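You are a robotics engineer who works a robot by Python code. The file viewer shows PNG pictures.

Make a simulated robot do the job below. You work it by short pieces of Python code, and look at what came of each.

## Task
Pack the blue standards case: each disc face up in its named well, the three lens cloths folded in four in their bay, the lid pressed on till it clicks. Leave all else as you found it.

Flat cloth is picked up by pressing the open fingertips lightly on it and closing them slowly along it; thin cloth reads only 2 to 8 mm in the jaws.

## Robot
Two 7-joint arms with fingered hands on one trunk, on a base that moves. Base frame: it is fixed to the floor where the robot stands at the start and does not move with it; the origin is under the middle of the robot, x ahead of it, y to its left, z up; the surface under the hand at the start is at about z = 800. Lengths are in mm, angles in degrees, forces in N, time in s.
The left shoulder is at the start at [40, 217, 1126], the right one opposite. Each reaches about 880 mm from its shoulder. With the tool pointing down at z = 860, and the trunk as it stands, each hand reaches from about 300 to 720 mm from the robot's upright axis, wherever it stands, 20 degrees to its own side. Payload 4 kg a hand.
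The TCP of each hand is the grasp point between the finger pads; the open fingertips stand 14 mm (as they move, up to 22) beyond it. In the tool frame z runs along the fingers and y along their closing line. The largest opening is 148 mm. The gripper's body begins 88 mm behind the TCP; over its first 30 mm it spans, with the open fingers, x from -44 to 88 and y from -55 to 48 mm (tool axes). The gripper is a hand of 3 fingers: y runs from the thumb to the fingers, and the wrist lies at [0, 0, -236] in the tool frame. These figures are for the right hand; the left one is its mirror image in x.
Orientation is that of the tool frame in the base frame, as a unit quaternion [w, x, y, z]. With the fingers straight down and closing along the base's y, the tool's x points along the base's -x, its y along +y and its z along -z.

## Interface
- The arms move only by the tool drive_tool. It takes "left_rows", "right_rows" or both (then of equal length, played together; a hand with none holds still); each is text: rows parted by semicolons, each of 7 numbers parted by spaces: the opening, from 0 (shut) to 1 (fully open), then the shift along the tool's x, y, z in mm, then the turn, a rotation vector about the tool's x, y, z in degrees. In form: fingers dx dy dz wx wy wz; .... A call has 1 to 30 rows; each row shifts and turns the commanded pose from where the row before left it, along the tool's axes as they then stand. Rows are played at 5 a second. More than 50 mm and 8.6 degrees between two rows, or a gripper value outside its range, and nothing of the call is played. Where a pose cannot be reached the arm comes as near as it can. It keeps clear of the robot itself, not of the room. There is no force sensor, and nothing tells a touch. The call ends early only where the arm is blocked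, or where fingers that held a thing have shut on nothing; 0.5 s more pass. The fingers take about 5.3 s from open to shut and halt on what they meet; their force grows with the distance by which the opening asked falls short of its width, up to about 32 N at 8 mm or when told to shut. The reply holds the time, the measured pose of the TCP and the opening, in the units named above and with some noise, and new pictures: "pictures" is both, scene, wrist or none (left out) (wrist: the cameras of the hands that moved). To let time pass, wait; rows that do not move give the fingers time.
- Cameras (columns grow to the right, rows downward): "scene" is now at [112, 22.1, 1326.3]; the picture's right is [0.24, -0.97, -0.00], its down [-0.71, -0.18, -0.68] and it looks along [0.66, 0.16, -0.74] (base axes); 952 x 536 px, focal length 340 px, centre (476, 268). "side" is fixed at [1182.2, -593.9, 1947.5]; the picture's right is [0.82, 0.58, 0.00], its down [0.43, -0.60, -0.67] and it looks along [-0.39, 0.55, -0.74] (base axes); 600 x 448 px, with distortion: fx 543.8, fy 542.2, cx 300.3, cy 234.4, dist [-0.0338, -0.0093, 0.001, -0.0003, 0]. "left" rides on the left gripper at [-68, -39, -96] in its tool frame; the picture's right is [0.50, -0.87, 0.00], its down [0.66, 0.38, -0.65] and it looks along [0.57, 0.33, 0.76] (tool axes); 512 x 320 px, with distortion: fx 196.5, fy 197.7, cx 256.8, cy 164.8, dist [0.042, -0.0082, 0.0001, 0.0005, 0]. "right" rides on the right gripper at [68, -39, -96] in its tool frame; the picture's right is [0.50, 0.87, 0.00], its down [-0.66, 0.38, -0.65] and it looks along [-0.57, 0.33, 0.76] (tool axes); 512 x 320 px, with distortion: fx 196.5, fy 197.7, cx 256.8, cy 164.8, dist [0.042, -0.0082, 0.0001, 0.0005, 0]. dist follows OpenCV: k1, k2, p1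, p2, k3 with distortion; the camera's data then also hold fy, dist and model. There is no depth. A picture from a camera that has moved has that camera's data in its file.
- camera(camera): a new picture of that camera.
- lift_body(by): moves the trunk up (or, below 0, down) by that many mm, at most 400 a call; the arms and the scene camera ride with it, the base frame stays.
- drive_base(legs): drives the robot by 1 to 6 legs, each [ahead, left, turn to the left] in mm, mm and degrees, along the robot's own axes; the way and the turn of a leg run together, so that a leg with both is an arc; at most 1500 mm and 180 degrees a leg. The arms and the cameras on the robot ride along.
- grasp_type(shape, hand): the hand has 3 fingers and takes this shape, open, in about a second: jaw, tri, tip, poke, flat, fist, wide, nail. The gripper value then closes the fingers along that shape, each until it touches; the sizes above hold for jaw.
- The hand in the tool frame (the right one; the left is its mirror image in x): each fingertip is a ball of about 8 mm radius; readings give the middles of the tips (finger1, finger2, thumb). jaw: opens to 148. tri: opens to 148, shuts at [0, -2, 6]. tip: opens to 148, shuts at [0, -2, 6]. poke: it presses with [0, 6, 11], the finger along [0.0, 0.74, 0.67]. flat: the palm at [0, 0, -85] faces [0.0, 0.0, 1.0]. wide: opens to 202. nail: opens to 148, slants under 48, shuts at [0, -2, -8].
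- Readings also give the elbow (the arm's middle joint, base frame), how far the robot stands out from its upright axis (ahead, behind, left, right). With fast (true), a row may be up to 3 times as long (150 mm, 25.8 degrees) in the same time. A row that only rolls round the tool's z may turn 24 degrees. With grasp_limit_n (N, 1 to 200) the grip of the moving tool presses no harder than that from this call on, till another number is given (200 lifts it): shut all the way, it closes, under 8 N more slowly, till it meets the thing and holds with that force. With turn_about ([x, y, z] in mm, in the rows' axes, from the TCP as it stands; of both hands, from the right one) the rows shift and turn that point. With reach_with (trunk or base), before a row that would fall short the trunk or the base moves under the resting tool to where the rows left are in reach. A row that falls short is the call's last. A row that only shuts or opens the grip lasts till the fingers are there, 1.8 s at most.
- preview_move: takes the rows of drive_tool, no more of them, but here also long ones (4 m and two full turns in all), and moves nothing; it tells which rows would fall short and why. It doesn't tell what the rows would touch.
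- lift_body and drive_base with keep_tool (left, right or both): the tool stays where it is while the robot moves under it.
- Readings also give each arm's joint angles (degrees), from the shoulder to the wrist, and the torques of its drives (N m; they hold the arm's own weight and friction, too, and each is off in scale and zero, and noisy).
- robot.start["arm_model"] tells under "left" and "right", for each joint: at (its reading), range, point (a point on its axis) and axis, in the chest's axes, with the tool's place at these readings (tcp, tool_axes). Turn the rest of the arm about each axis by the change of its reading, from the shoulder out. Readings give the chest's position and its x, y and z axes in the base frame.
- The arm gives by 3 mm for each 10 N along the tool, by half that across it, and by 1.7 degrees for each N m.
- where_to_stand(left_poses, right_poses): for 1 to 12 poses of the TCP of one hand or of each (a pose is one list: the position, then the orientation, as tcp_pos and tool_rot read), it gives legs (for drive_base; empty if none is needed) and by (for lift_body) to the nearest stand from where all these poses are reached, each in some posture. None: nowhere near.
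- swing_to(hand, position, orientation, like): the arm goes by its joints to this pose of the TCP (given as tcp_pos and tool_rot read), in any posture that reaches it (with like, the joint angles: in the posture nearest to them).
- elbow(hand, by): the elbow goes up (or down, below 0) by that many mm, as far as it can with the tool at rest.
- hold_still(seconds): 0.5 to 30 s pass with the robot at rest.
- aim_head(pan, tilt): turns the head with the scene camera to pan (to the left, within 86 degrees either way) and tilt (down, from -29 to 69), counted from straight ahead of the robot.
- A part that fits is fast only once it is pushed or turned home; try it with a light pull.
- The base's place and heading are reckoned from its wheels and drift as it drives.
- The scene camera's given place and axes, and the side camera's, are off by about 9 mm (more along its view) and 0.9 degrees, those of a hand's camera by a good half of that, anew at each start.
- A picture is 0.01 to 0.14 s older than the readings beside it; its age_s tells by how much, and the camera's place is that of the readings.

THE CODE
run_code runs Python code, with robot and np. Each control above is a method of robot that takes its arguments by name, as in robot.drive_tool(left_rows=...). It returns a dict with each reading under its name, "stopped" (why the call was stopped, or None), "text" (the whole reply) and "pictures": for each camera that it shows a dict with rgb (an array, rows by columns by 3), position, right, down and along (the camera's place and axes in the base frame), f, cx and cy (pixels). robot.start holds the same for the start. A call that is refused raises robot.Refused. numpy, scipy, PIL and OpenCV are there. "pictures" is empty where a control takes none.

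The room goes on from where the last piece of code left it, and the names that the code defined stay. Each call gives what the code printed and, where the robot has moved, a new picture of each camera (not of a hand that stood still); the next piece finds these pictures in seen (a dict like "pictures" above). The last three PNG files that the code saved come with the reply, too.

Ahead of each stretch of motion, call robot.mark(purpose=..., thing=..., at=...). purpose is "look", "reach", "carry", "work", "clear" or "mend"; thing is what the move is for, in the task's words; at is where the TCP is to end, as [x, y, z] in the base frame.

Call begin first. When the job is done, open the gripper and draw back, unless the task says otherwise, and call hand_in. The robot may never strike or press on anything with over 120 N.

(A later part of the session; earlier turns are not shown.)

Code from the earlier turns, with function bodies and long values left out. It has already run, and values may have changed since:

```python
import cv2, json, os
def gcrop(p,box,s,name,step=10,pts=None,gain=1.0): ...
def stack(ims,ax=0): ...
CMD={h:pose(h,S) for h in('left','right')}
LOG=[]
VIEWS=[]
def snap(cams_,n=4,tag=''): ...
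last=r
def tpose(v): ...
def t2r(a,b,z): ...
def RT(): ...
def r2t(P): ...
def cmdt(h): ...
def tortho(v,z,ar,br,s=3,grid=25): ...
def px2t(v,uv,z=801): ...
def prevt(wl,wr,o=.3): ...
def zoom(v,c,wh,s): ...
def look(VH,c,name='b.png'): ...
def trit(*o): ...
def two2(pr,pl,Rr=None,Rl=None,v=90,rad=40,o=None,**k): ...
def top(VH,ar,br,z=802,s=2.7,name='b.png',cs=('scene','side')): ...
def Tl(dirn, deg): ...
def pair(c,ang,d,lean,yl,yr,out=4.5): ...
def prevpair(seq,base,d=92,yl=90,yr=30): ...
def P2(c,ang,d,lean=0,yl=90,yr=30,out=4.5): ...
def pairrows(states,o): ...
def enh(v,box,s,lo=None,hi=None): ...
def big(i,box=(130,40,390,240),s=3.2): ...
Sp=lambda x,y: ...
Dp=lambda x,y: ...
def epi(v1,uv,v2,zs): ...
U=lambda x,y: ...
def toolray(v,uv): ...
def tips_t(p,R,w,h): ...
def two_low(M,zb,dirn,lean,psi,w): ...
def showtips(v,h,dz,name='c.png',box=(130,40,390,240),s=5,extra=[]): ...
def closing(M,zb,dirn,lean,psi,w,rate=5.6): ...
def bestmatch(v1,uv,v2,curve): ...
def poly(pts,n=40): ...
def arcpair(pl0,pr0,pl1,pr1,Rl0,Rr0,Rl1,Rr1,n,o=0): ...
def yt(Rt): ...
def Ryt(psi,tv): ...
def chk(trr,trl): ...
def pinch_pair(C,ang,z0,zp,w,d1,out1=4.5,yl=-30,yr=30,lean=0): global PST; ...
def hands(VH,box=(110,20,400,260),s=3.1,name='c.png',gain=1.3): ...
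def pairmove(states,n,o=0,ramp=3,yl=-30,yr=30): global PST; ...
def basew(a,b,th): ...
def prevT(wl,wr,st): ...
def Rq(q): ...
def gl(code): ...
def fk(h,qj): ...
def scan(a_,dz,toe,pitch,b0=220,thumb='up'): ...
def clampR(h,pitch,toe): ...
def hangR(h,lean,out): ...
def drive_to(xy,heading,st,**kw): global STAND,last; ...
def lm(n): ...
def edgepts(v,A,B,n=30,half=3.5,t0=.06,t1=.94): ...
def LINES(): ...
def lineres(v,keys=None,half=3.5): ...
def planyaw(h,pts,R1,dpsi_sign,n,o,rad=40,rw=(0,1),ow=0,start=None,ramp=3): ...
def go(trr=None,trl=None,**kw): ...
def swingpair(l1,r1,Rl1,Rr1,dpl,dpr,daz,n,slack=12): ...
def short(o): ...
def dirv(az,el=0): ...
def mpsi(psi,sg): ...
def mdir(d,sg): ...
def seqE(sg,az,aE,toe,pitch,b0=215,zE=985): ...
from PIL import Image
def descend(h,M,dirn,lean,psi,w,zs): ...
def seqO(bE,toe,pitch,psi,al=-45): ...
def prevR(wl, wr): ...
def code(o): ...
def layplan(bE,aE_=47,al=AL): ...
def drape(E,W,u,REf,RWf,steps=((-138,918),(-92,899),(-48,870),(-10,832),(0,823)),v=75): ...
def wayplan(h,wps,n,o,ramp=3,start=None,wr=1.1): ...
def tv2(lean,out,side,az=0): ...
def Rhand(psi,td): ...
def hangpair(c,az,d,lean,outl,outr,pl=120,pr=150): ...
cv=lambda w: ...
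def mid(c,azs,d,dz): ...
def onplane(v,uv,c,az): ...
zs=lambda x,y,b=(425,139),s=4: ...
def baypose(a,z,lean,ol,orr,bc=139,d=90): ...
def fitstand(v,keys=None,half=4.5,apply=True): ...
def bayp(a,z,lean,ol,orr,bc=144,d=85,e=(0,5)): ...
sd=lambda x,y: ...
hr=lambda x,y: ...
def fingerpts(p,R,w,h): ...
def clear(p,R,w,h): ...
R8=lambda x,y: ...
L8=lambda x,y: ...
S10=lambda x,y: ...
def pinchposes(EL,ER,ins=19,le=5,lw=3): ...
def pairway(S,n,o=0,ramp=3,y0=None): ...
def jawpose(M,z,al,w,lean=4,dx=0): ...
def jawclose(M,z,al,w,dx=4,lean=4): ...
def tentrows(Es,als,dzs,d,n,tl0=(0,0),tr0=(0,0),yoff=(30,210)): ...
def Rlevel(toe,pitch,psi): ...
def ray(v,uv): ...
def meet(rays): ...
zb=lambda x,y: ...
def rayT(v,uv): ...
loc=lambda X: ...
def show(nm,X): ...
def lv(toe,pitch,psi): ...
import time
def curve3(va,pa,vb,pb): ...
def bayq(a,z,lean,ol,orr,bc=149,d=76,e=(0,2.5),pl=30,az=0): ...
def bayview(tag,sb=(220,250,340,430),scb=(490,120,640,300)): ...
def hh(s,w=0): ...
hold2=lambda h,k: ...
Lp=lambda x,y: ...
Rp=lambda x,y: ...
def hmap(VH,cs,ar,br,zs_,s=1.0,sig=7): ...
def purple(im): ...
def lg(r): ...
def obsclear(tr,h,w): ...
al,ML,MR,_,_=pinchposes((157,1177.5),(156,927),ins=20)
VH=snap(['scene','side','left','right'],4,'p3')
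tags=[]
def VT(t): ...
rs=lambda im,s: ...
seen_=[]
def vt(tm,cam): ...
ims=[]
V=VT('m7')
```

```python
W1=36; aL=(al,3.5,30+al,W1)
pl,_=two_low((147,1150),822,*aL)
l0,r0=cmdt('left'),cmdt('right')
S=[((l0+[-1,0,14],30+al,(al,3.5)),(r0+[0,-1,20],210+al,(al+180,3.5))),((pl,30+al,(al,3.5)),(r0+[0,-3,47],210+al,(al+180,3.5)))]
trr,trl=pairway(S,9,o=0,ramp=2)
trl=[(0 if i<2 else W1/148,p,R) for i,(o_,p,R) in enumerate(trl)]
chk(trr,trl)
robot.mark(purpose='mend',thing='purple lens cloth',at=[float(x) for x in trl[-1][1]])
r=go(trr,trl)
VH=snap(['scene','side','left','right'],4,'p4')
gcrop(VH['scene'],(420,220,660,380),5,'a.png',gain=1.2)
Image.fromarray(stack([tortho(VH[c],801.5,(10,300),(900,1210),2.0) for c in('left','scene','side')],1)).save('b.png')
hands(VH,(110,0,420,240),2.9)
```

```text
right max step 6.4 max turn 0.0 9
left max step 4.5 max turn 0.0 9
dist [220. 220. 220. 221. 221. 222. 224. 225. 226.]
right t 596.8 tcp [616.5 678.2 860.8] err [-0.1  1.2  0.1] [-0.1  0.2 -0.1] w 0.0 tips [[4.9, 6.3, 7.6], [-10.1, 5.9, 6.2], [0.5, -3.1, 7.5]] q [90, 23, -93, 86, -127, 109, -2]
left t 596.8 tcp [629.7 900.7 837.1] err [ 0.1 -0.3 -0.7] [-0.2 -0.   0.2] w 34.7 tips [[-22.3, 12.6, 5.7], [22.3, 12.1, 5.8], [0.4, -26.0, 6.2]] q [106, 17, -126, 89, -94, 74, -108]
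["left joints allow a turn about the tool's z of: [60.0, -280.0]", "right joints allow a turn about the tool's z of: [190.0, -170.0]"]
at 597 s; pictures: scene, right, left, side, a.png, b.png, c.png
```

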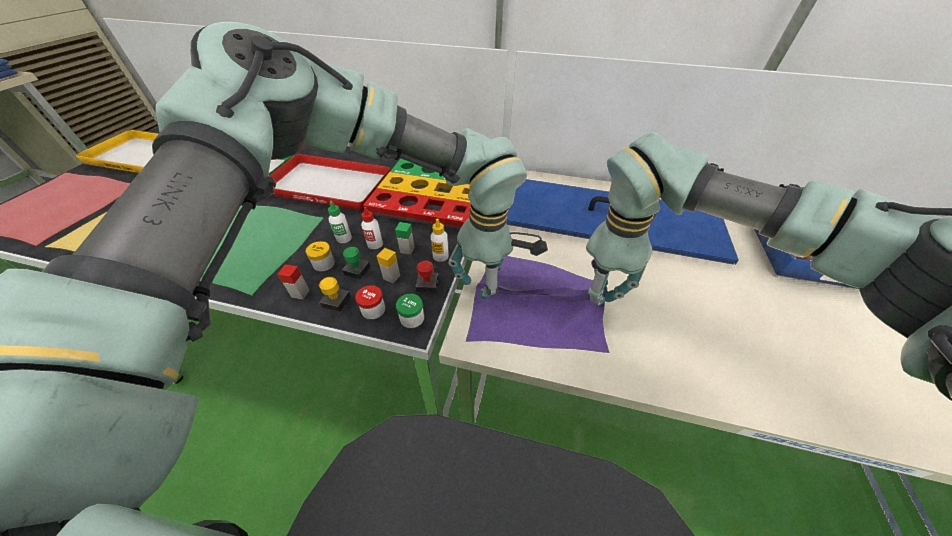

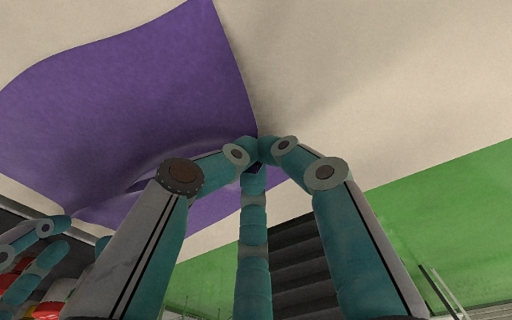

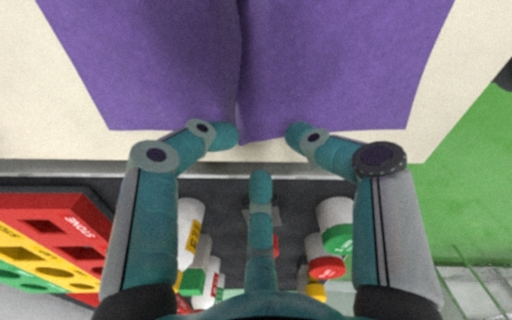

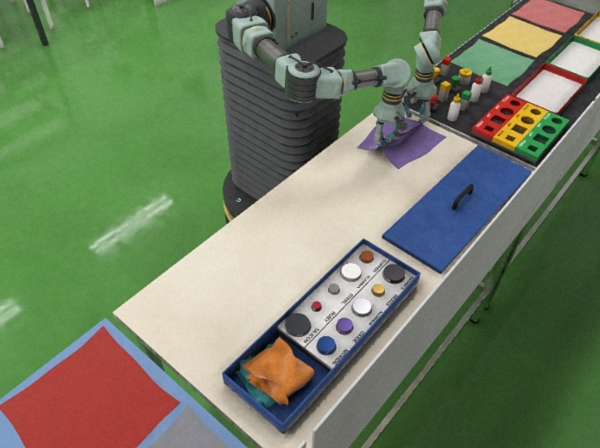

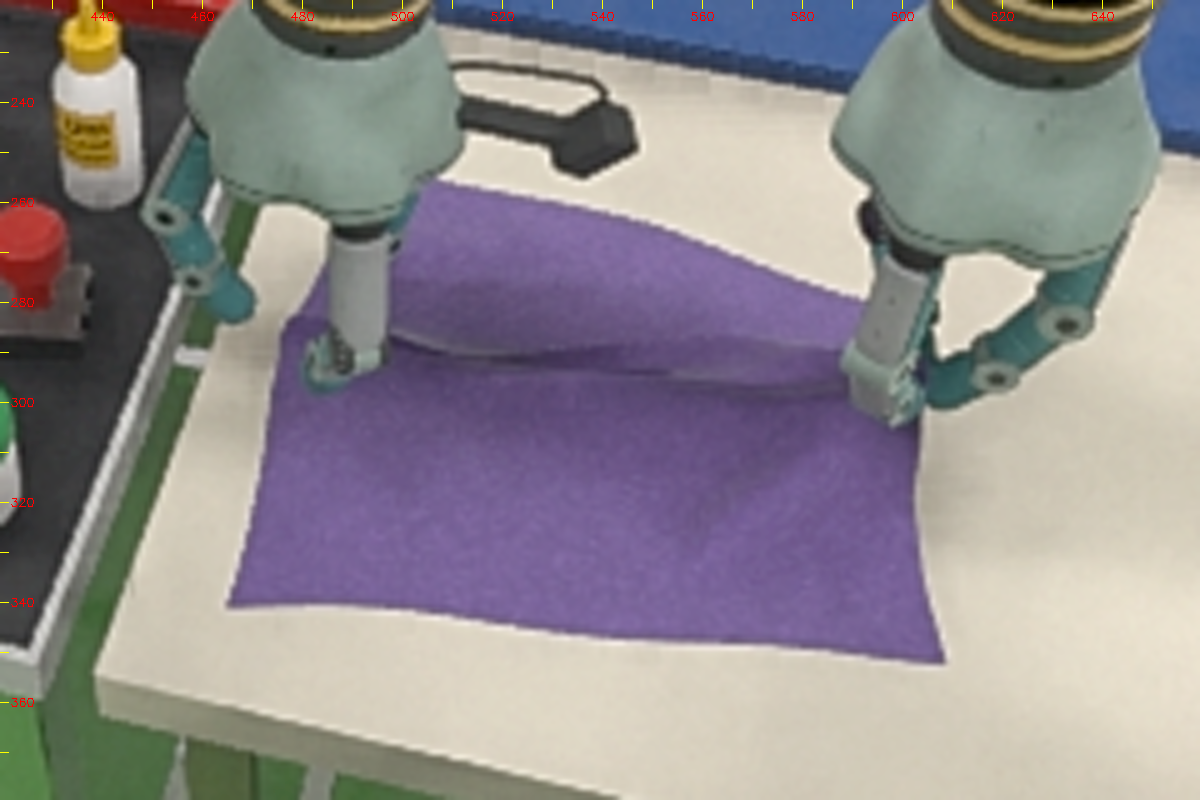

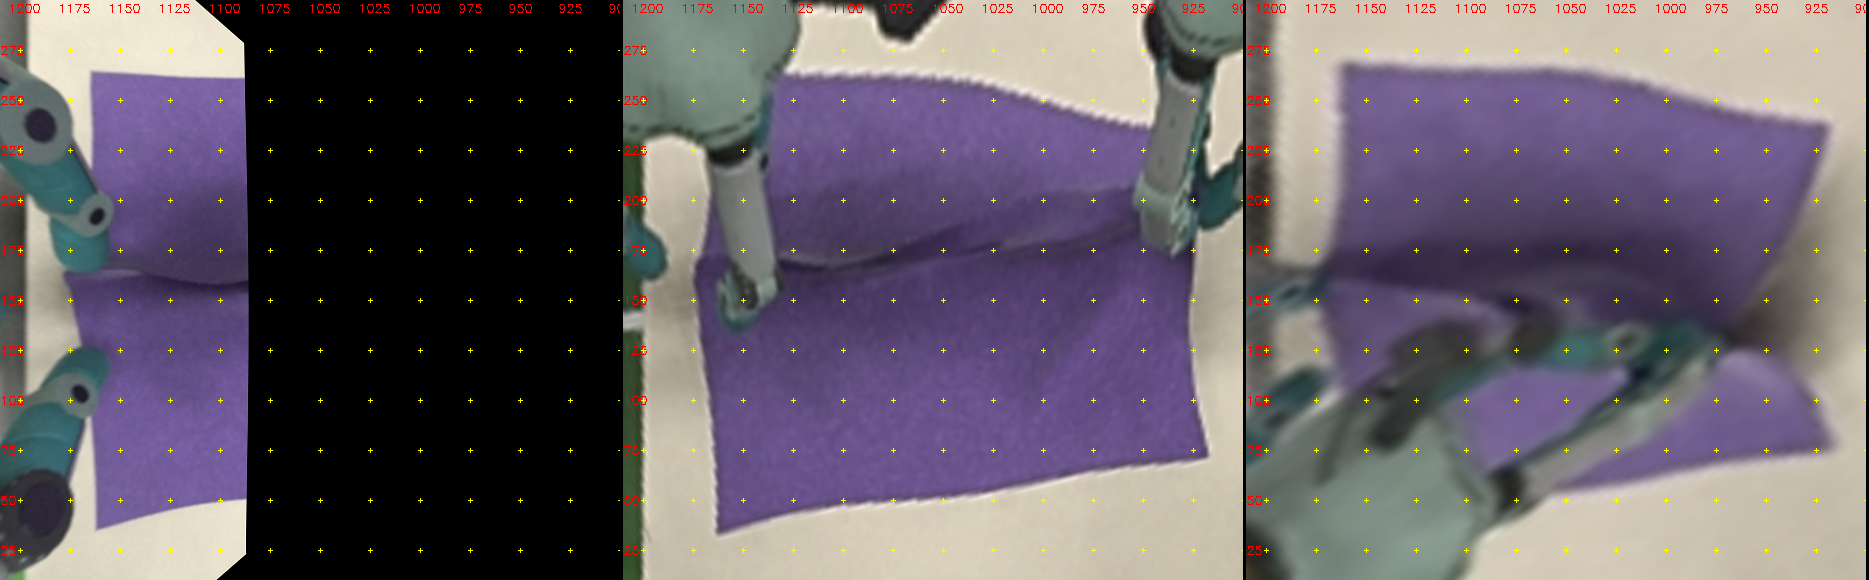

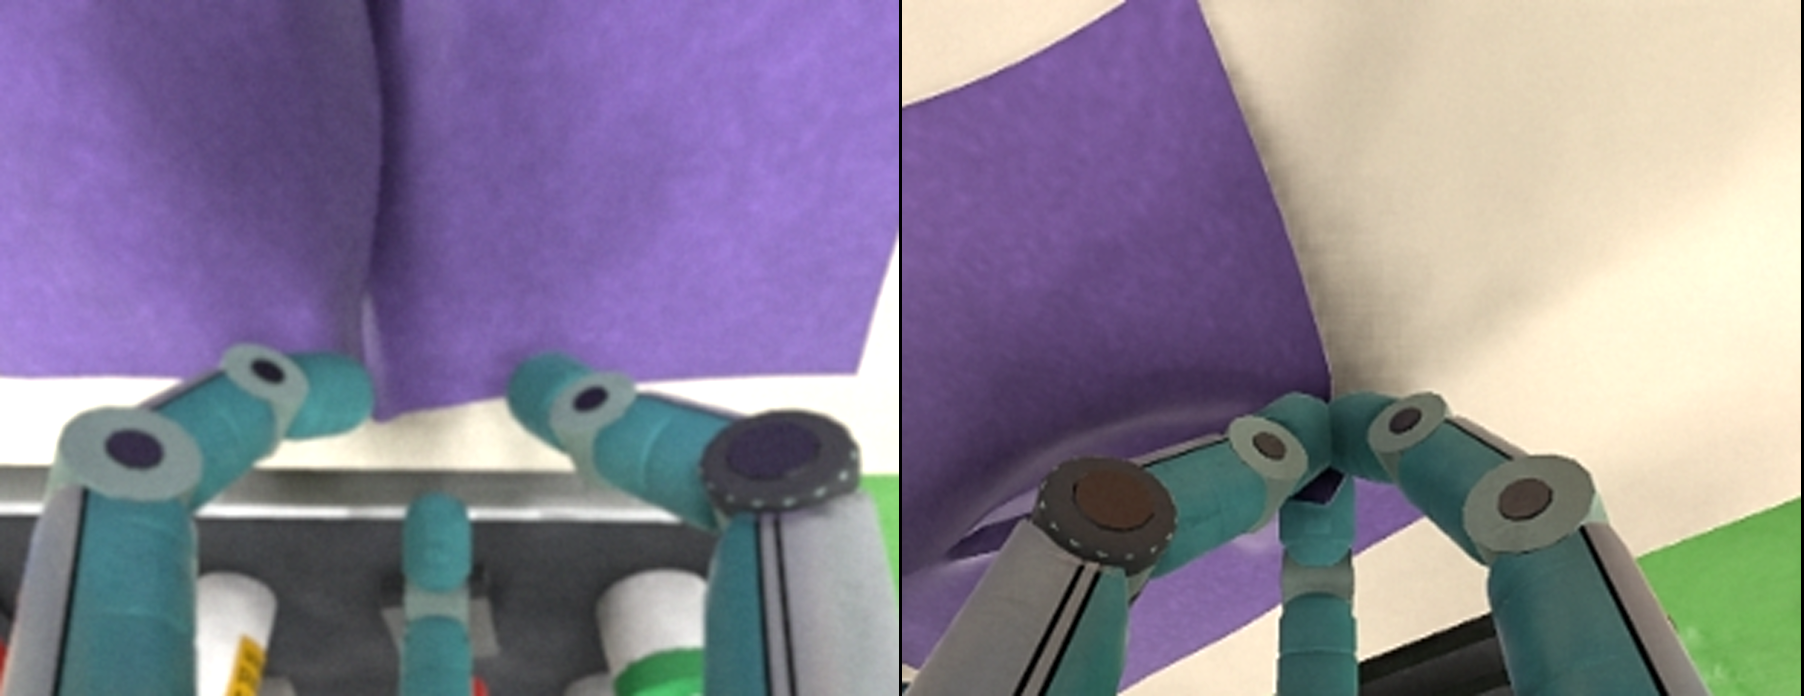

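```python
def closing2(M,zb,dirn,lean,psi,w,step=4.4):
    out=[]; wi=w
    while wi-step>=13:
        wi-=step; p,R=two_low(M,zb,dirn,lean,psi,wi+1); out.append((wi/148,t2r(*p),RT()@R))
    for wj in(wi-4,wi-9,0):
        p,R=two_low(M,zb,dirn,lean,psi,max(wj,0)); out.append((0,t2r(*p),RT()@R))
    return out
W1=53; aL=(al,3.5,30+al,W1); ML=np.array([151.5,1143]); ZB=798.2
p0=cmdt('left'); p1,_=two_low(ML,818,*aL)
trl=[(W1/148,t2r(*(p0+(p1-p0)*t)),CMD['left'][1]) for t in(.25,.6,1)]+descend('left',ML,*aL,(812,806,801,ZB))+closing2(ML,ZB,*aL)
chk(None,trl); print(obsclear(trl,'left',W1))
robot.mark(purpose='mend',thing='purple lens cloth',at=[float(x) for x in trl[-1][1]])
t0=last['time']
r=go(None,trl,grasp_limit_n=13.5); print('took',last['time']-t0)
VH=snap(['scene','side','left','right'],4,'p5')
gcrop(VH['scene'],(420,220,660,380),5,'a.png',gain=1.2)
Image.fromarray(stack([tortho(VH[c],801.5,(10,300),(900,1210),2.0) for c in('left','scene','side')],1)).save('b.png')
hands(VH,(110,0,420,240),2.9)
```

```text
left max step 6.0 max turn 0.0 19
30.3
left t 602.1 tcp [632.3 884.3 814.5] err [-0.2 -0.4  1.1] [-0.3 -0.2  0.2] w 12.0 tips [[-4.8, 2.7, 1.2], [6.0, 0.7, 2.0], [0.4, -7.5, 2.1]] q [103, 14, -126, 85, -95, 73, -107]
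["left joints allow a turn about the tool's z of: [60.0, -280.0]"]
took 5.300000000000068
at 603 s; pictures: scene, left, side, a.png, b.png, c.png
```

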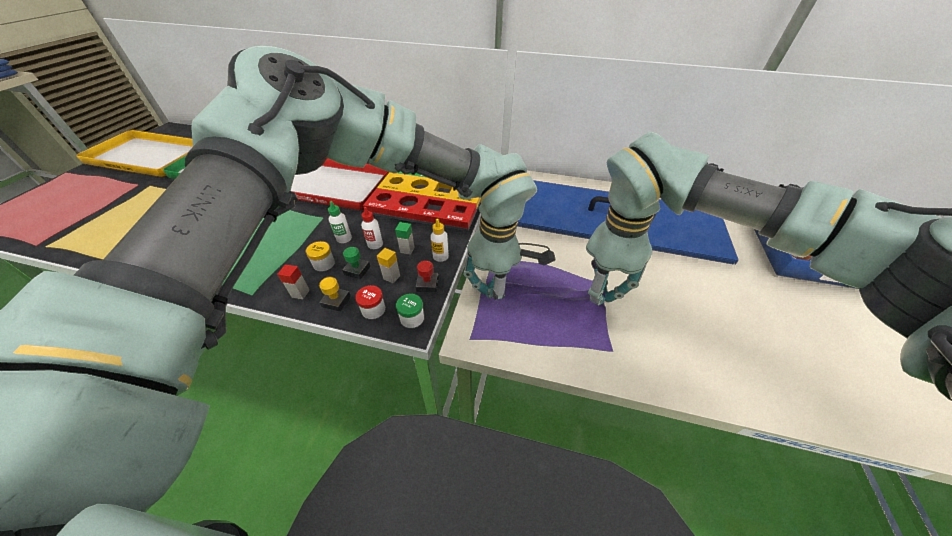

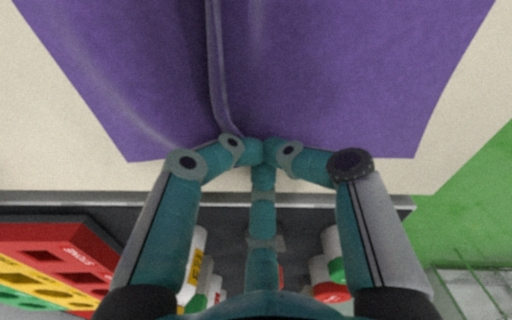

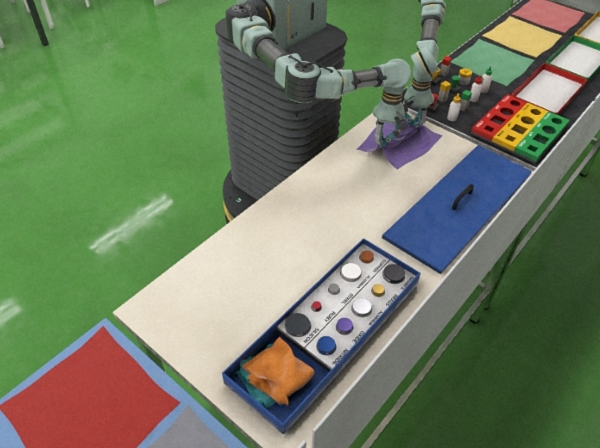

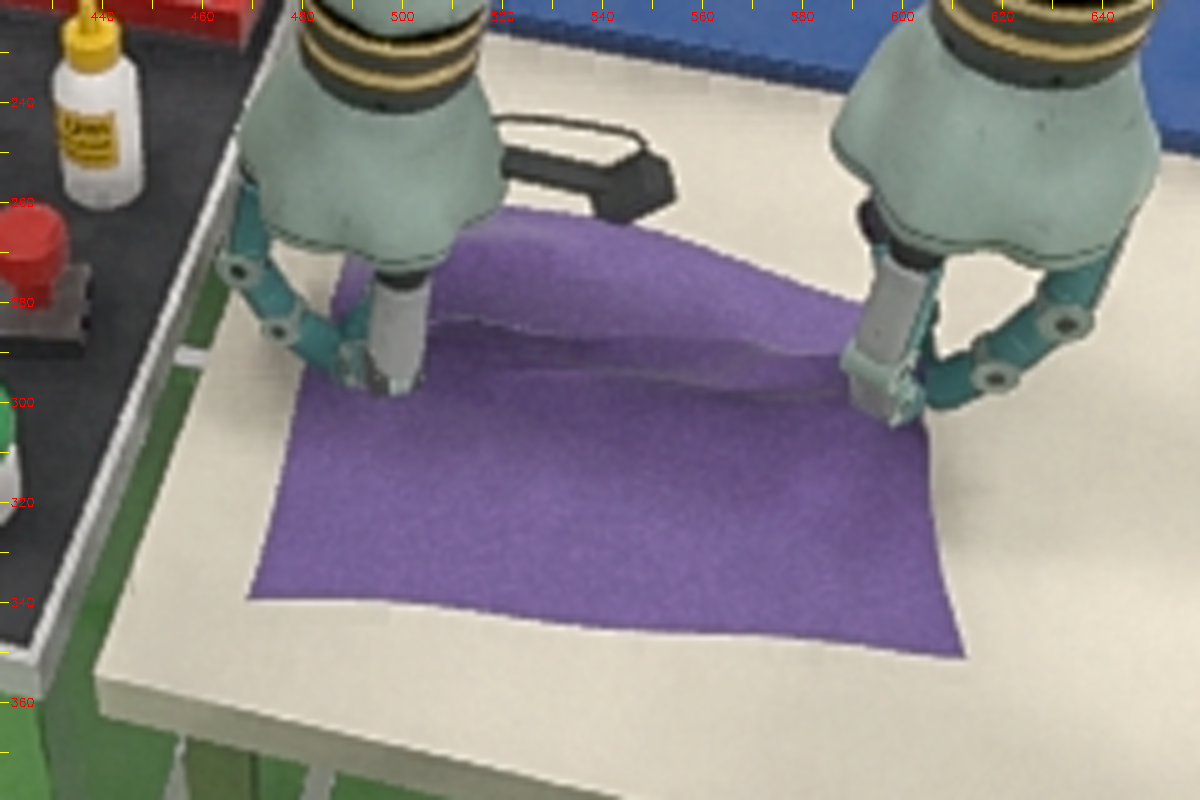

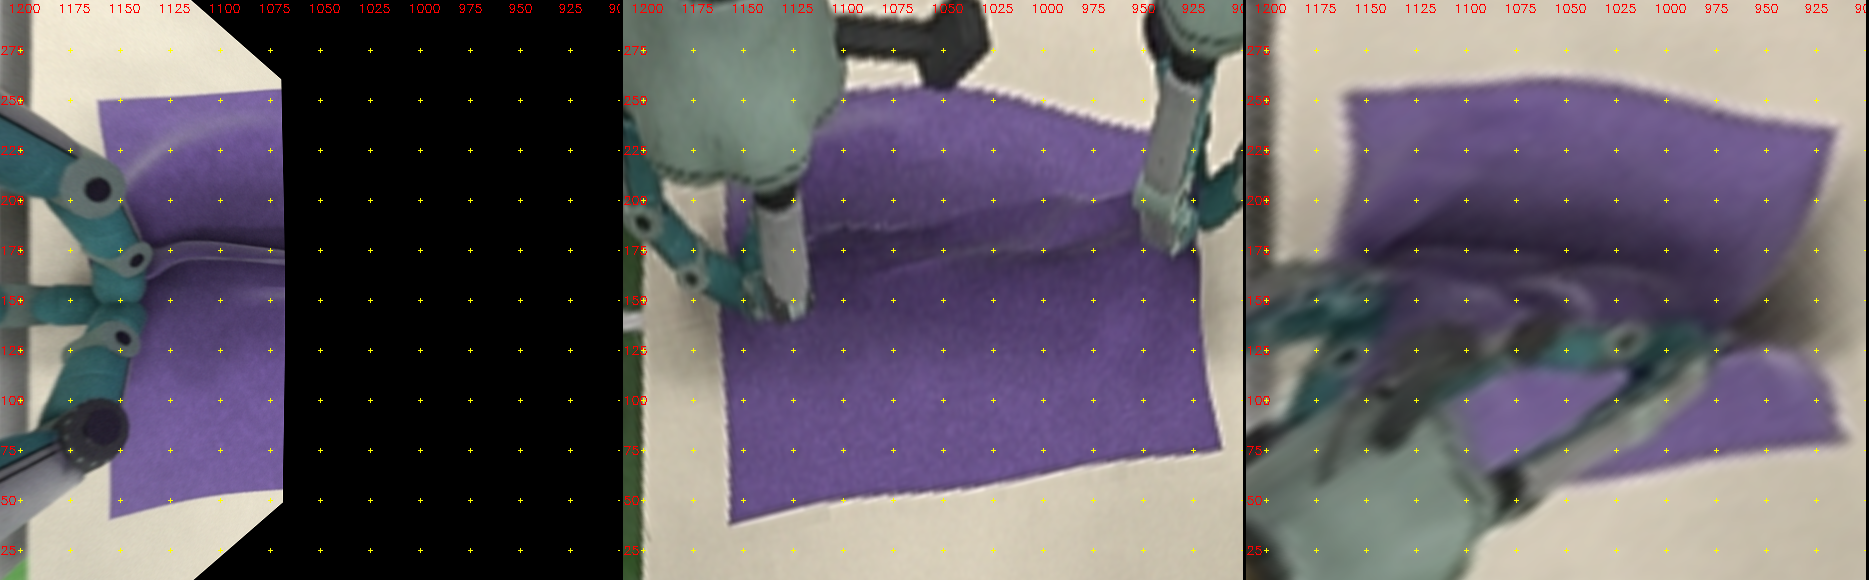

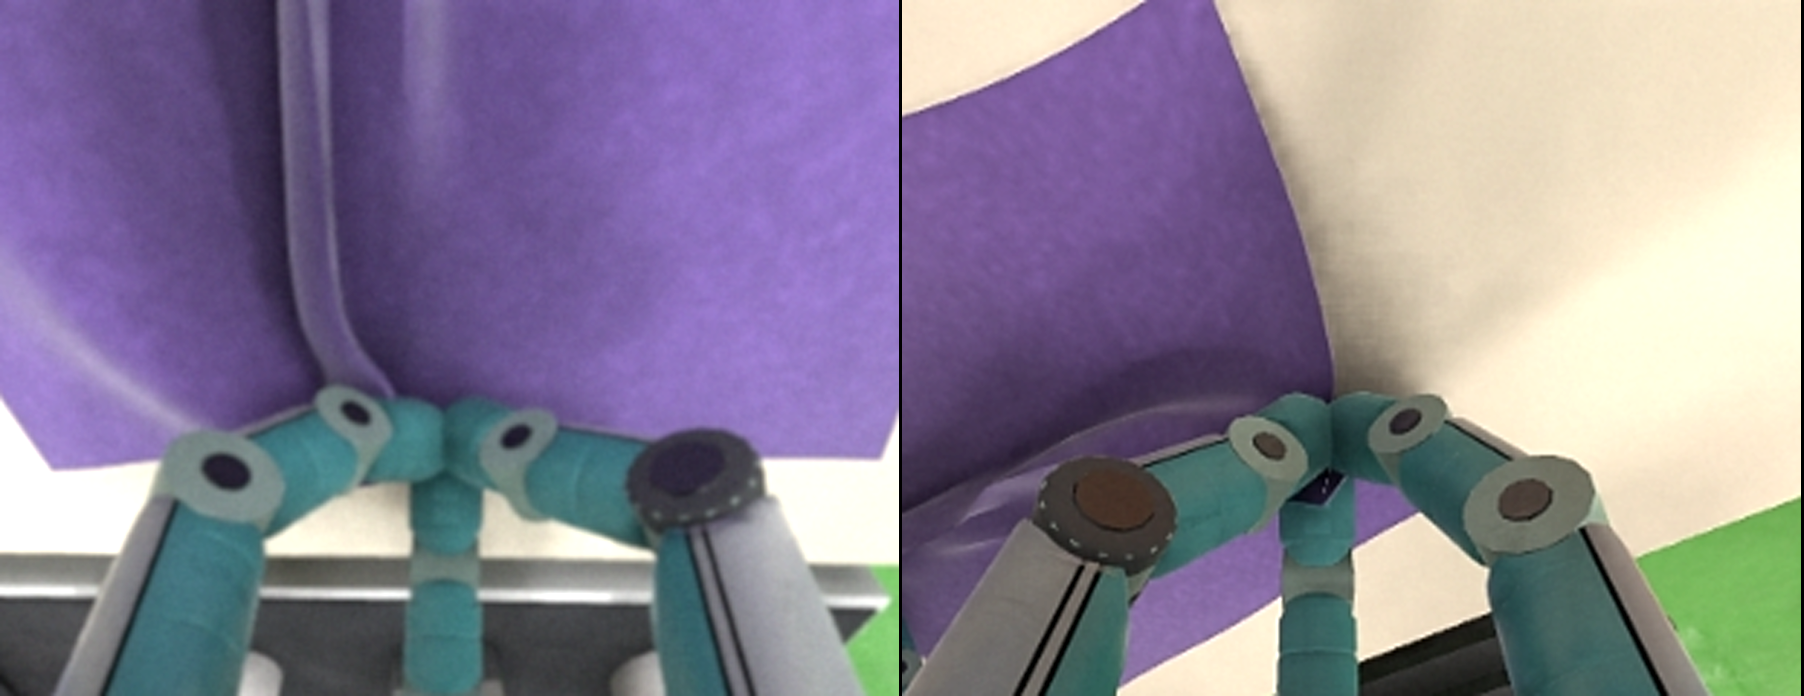

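```python
ims=[]
for t in('m1','m2','m3','m4','m5','m6','m7'):
    V=VT(t); im=tortho(V['left'],801.5,(10,310),(790,930),1.8).copy(); cv2.putText(im,t,(100,40),0,.8,(255,255,255),2); ims.append(im)
    pp,RR=tpose(V['left']); rd=V['left']['read']
Image.fromarray(stack(ims,1)).save('a.png')
for r_ in LOG:
    if 'time' in r_ and (443<r_['time']<474 or 350<r_['time']<360 or r_['time']>585): print(r_['time'],r_['left_tcp_pos'],r_['left_grip_width'],r_['left_joint torques'],'|',r_['right_tcp_pos'],r_['right_joint torques'])
```

```text
351.6 [425.7, -91.5, 899.9] 50.1 [18.48, 1.3, 6.12, -1.03, 0.01, 0.04, -0.09] | [634.5, -91.3, 899.0] [21.08, -0.12, 5.03, -2.6, -0.39, -0.15, 0.16]
354.0 [409.2, -89.4, 820.9] 50.1 [18.02, 0.48, 6.81, -0.14, -0.1, -0.07, -0.06] | [648.0, -86.7, 823.3] [20.52, -0.58, 4.68, -2.37, -0.47, -0.24, 0.2]
359.4 [420.7, -89.1, 815.9] 1.1 [16.61, 0.8, 4.91, -0.68, -0.28, -0.17, -0.11] | [635.1, -86.6, 817.9] [17.34, 0.03, 3.21, -1.8, 0.0, 0.29, 0.14]
444.3 [646.2, 625.2, 974.4] 49.6 [19.51, 0.63, 6.74, -1.32, -0.19, -0.17, 0.03] | [647.2, 392.9, 974.7] [20.55, -1.93, 5.36, -0.53, -0.22, -0.1, 0.22]
448.0 [614.4, 632.9, 822.9] 49.6 [19.83, -0.14, 5.52, -1.51, -0.12, 0.0, 0.07] | [578.2, 389.6, 822.1] [18.05, -0.73, 6.04, -0.36, -0.38, 0.0, 0.2]
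454.2 [614.2, 620.2, 817.1] 0.0 [15.84, -1.23, 4.85, -1.33, 0.4, -0.32, -0.1] | [580.2, 400.4, 816.8] [14.97, -1.15, 3.55, -0.52, -0.08, -0.13, 0.23]
455.6 [612.9, 617.4, 840.0] 0.0 [20.55, 0.25, 5.48, -1.69, -0.07, 0.13, 0.01] | [580.4, 402.6, 839.8] [19.32, -0.48, 6.37, -0.4, -0.28, -0.02, 0.19]
459.1 [616.4, 603.0, 824.0] 32.2 [20.07, -0.37, 4.93, -1.61, -0.13, -0.12, 0.06] | [580.5, 402.7, 839.7] [18.88, -0.56, 5.69, -0.64, -0.28, 0.02, 0.2]
463.9 [619.3, 597.0, 816.8] 0.0 [16.37, 0.02, 4.25, -0.41, 0.25, -0.09, 0.05] | [580.2, 402.6, 839.8] [18.62, -0.78, 5.44, -0.4, -0.3, -0.01, 0.14]
465.9 [618.4, 596.2, 860.7] 0.0 [20.54, -0.02, 5.48, -2.39, -0.07, 0.0, 0.0] | [581.0, 402.7, 861.4] [19.33, -0.26, 6.08, -1.07, -0.32, -0.11, 0.19]
473.1 [613.8, 619.2, 815.8] 0.8 [16.85, -1.1, 4.22, -1.61, 0.12, -0.25, -0.02] | [580.8, 402.9, 861.5] [18.82, -0.89, 5.94, -1.01, -0.33, -0.08, 0.09]
586.6 [640.9, 915.2, 822.8] 63.8 [20.5, 0.44, 4.97, -2.2, -0.06, -0.07, -0.04] | [615.4, 666.2, 823.0] [19.83, -1.78, 5.75, -1.6, -0.13, 0.02, 0.18]
594.3 [640.0, 899.0, 817.0] 0.0 [16.06, -1.01, 3.57, -1.31, 0.17, -0.26, 0.0] | [616.9, 680.4, 816.7] [16.19, -1.87, 4.23, -1.45, -0.02, -0.13, 0.18]
596.8 [629.7, 900.7, 837.1] 34.7 [20.52, 0.86, 5.38, -2.2, -0.12, -0.05, -0.01] | [616.5, 678.2, 860.8] [19.83, -0.75, 6.04, -2.03, -0.31, 0.02, 0.12]
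602.1 [632.3, 884.3, 814.5] 12.0 [18.34, -0.17, 4.65, -2.23, -0.04, -0.17, -0.02] | [616.5, 678.2, 860.8] [19.4, -1.23, 5.62, -1.48, -0.3, 0.03, 0.25]
at 603 s; pictures: a.png
```

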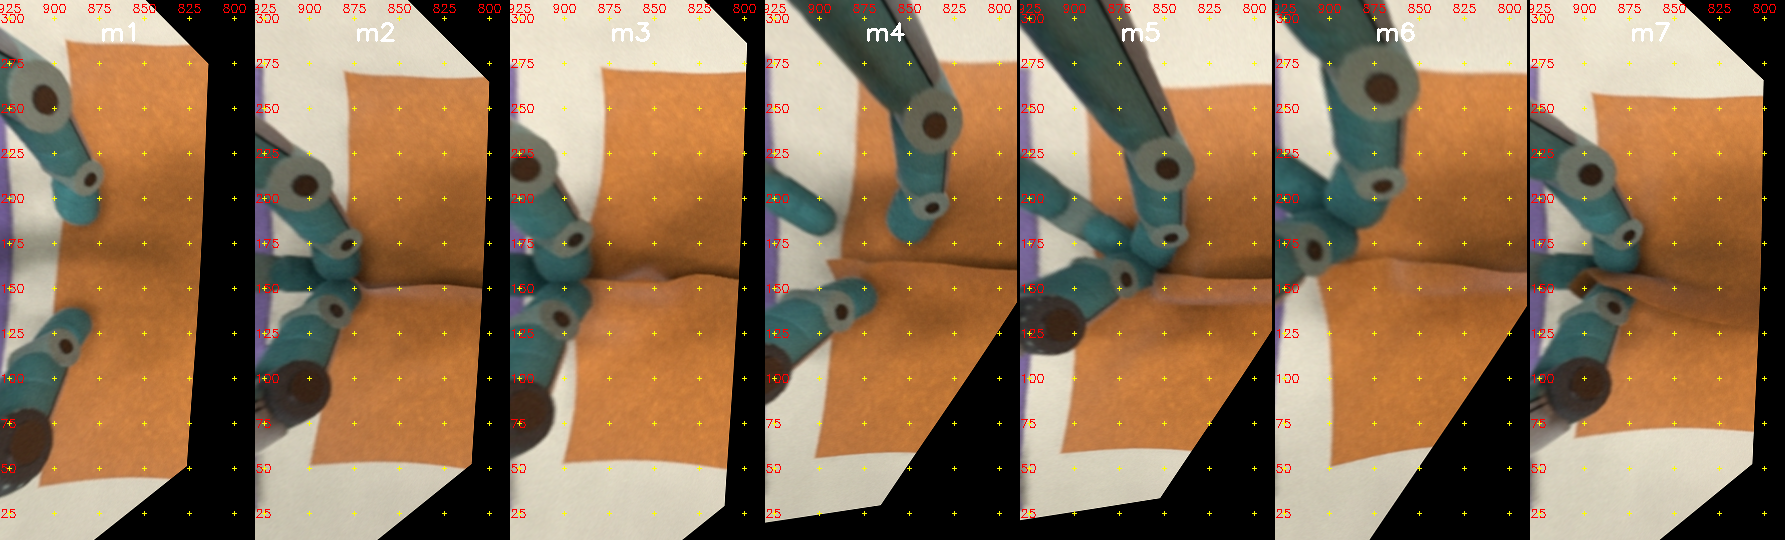

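```python
for p in[(130,930,1275),(130,960,1260),(110,950,1275),(130,950,1240)]:
    print(p,[code(prevt(None,[((150,950,1050),Rhand(120,(90,6))),(p,Rhand(120,(90,t)))],0)) for t in(0,8,15)])
for p in[(130,1010,1045),(130,990,1030),(130,1030,1010)]:
    print(p,[code(prevt([((140,1130,1000),Rlevel(-90,10,120)),(p,Rlevel(toe,pit,120))],None,.4)) for toe,pit in((-90,-30),(-75,-30),(-90,-40),(-105,-30))])
V=VT('m12'); print('orange pleat',trit((V['scene'],(578,250)),(V['side'],(338.5,77))),trit((V['scene'],(578,250)),(V['side'],(328,109))))
```

```text
(130, 930, 1275) ['ok', 'ok', 'ok']
(130, 960, 1260) ['ok', 'ok', 'ok']
(110, 950, 1275) ['ok', 'ok', 'ok']
(130, 950, 1240) ['ok', 'ok', 'ok']
(130, 1010, 1045) ['ok', 'ok', 'ok', 'ok']
(130, 990, 1030) ['ok', 'ok', 'ok', 'ok']
(130, 1030, 1010) ['ok', 'ok', 'ok', 'ok']
orange pleat (array([  39.8,  777. , 1090.9]), np.float64(31.6)) (array([  68.5,  745.8, 1034.5]), np.float64(6.0))
at 606 s; pictures: scene, left, side
```

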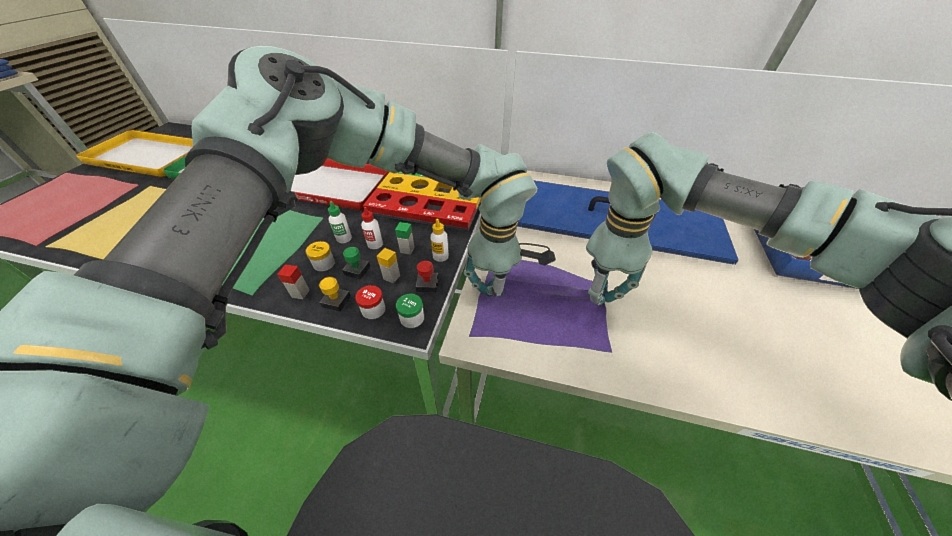

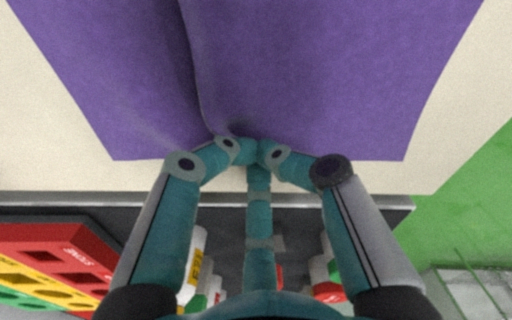

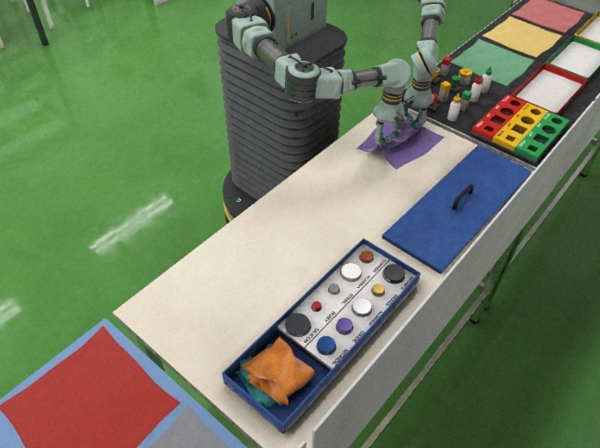

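```python
VH=snap(['scene','side','left','right'],6,'p6')
r_=robot.camera(camera='left'); print(r_['text'][:420])
Image.fromarray(stack([enh(VT('p5')['left'],(190,70,330,210),6),enh(VH['left'],(190,70,330,210),6)],1)).save('a.png')
Image.fromarray(stack([tortho(VH[c],801.5,(10,300),(900,1210),2.0) for c in('left','scene','side')],1)).save('b.png')
```

```text
taken
at 609 s; pictures: a.png, b.png
```

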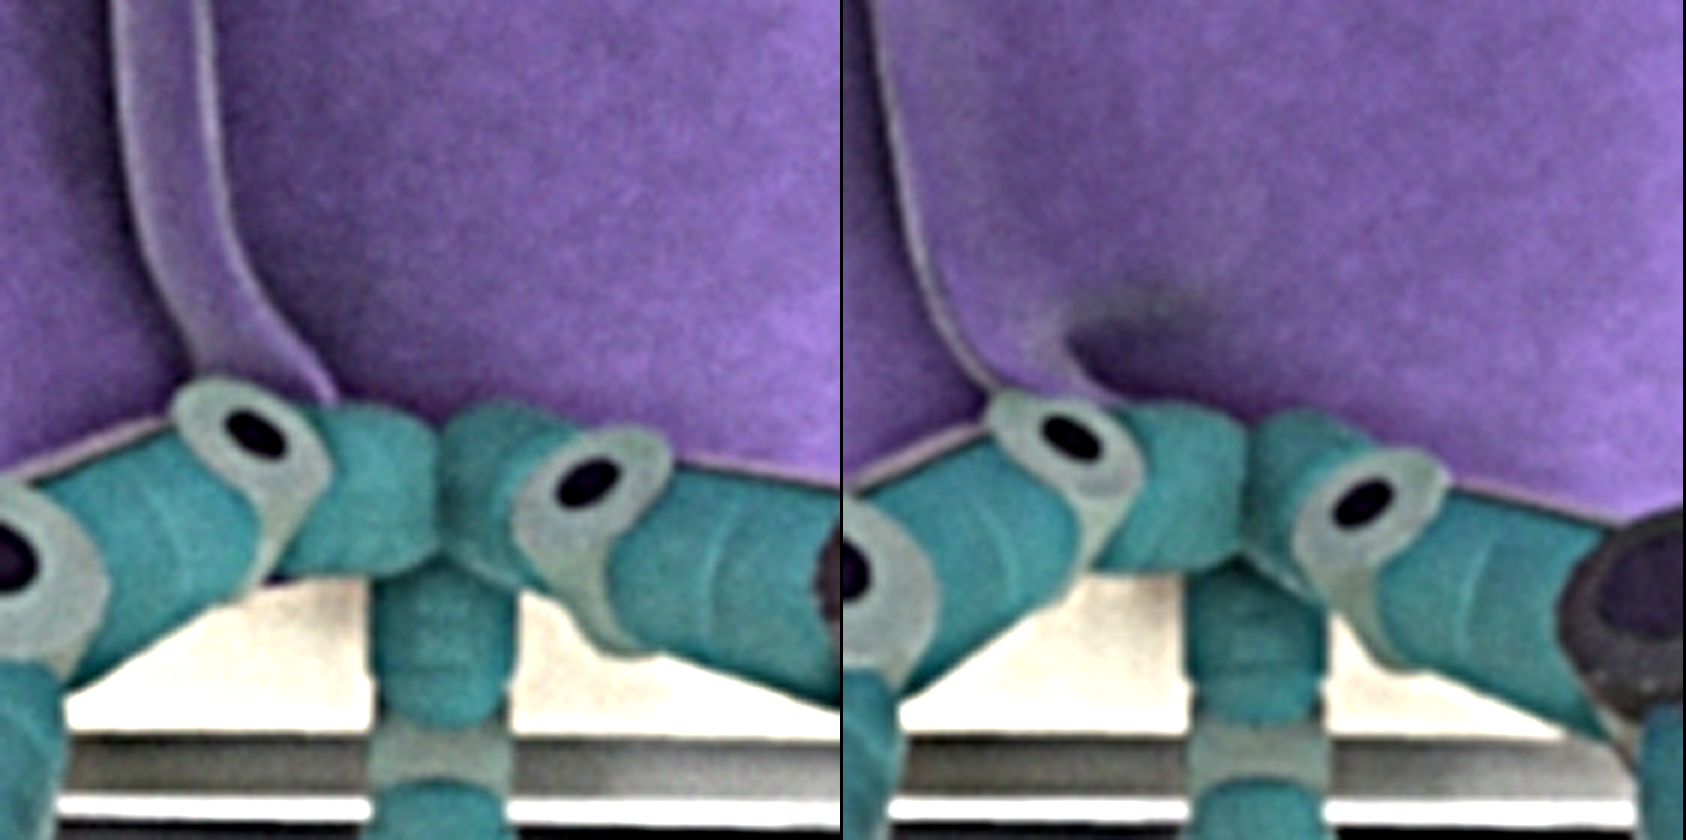

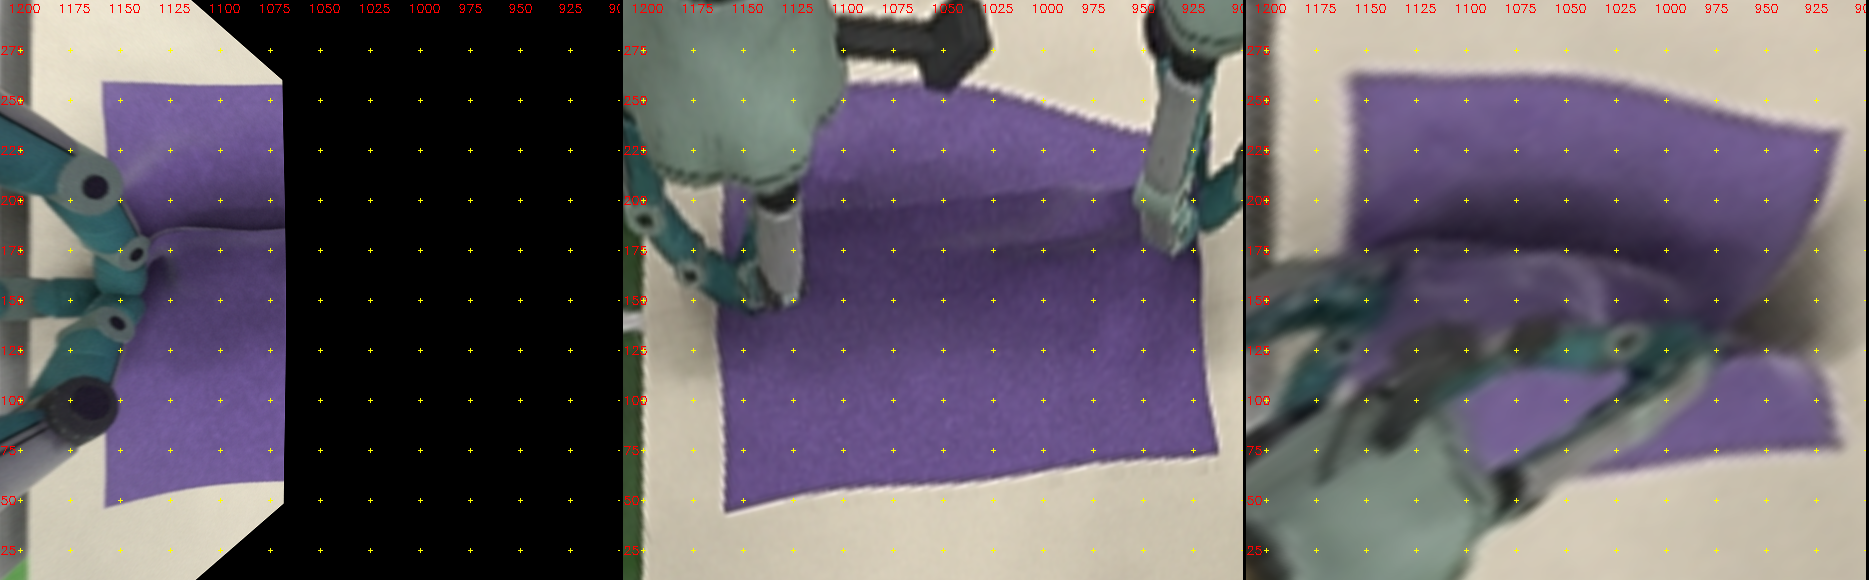

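```python
n=26
trl=wayplan('left',[((151,1149,875),-52,(al,1)),((146,1142,955),-10,(90,32)),((138,1125,1020),30,(90,78))],n,[0,0,20/148,40/148,62/148],ramp=3)
trr=wayplan('right',[((153,958,960),120,(90,6)),((146,964,1100),120,(90,10)),((132,950,1262),120,(90,12))],n,0,ramp=6)
chk(trr,trl); print(obsclear(trl,'left',62))
robot.mark(purpose='mend',thing='purple lens cloth',at=[float(x) for x in trr[-1][1]])
r=go(trr,trl)
time.sleep(2)
VH=snap(['scene','side','left','right'],4,'p7')
gcrop(VH['scene'],(440,0,760,300),3.5,'a.png',gain=1.3)
gcrop(VH['side'],(330,0,470,150),7,'b.png',gain=1.3)
hands(VH,(0,0,512,320),1.8)
```

```text
right max step 19.8 max turn 0.6 26
left max step 11.1 max turn 7.4 26
dist [213. 212. 210. 208. 206. 204. 204. 206. 208. 211. 215. 219. 224. 230. 236. 243. 251. 259. 268. 277. 285. 291. 295. 297. 298. 299.]
40.5
right t 615.9 tcp [ 594.1  692.3 1262. ] err [-0.1  1.4  0. ] [-0.2 -0.  -0. ] w 0.0 tips [[4.4, 6.4, 6.8], [-10.1, 5.9, 6.2], [0.5, -3.1, 7.5]] q [138, -1, -125, 40, -111, 154, -65]
left t 615.9 tcp [ 616.6  864.4 1020. ] err [-0.4 -0.1  0. ] [ 0.   0.  -0.2] w 61.3 tips [[-34.6, 18.2, 6.0], [33.1, 18.5, 5.9], [0.3, -39.1, 6.3]] q [81, 49, -85, 93, -36, 54, -64]
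["left joints allow a turn about the tool's z of: [120.0, -290.0]", "right joints allow a turn about the tool's z of: [240.0, -110.0]"]
at 619 s; pictures: scene, right, left, side, a.png, b.png, c.png
```

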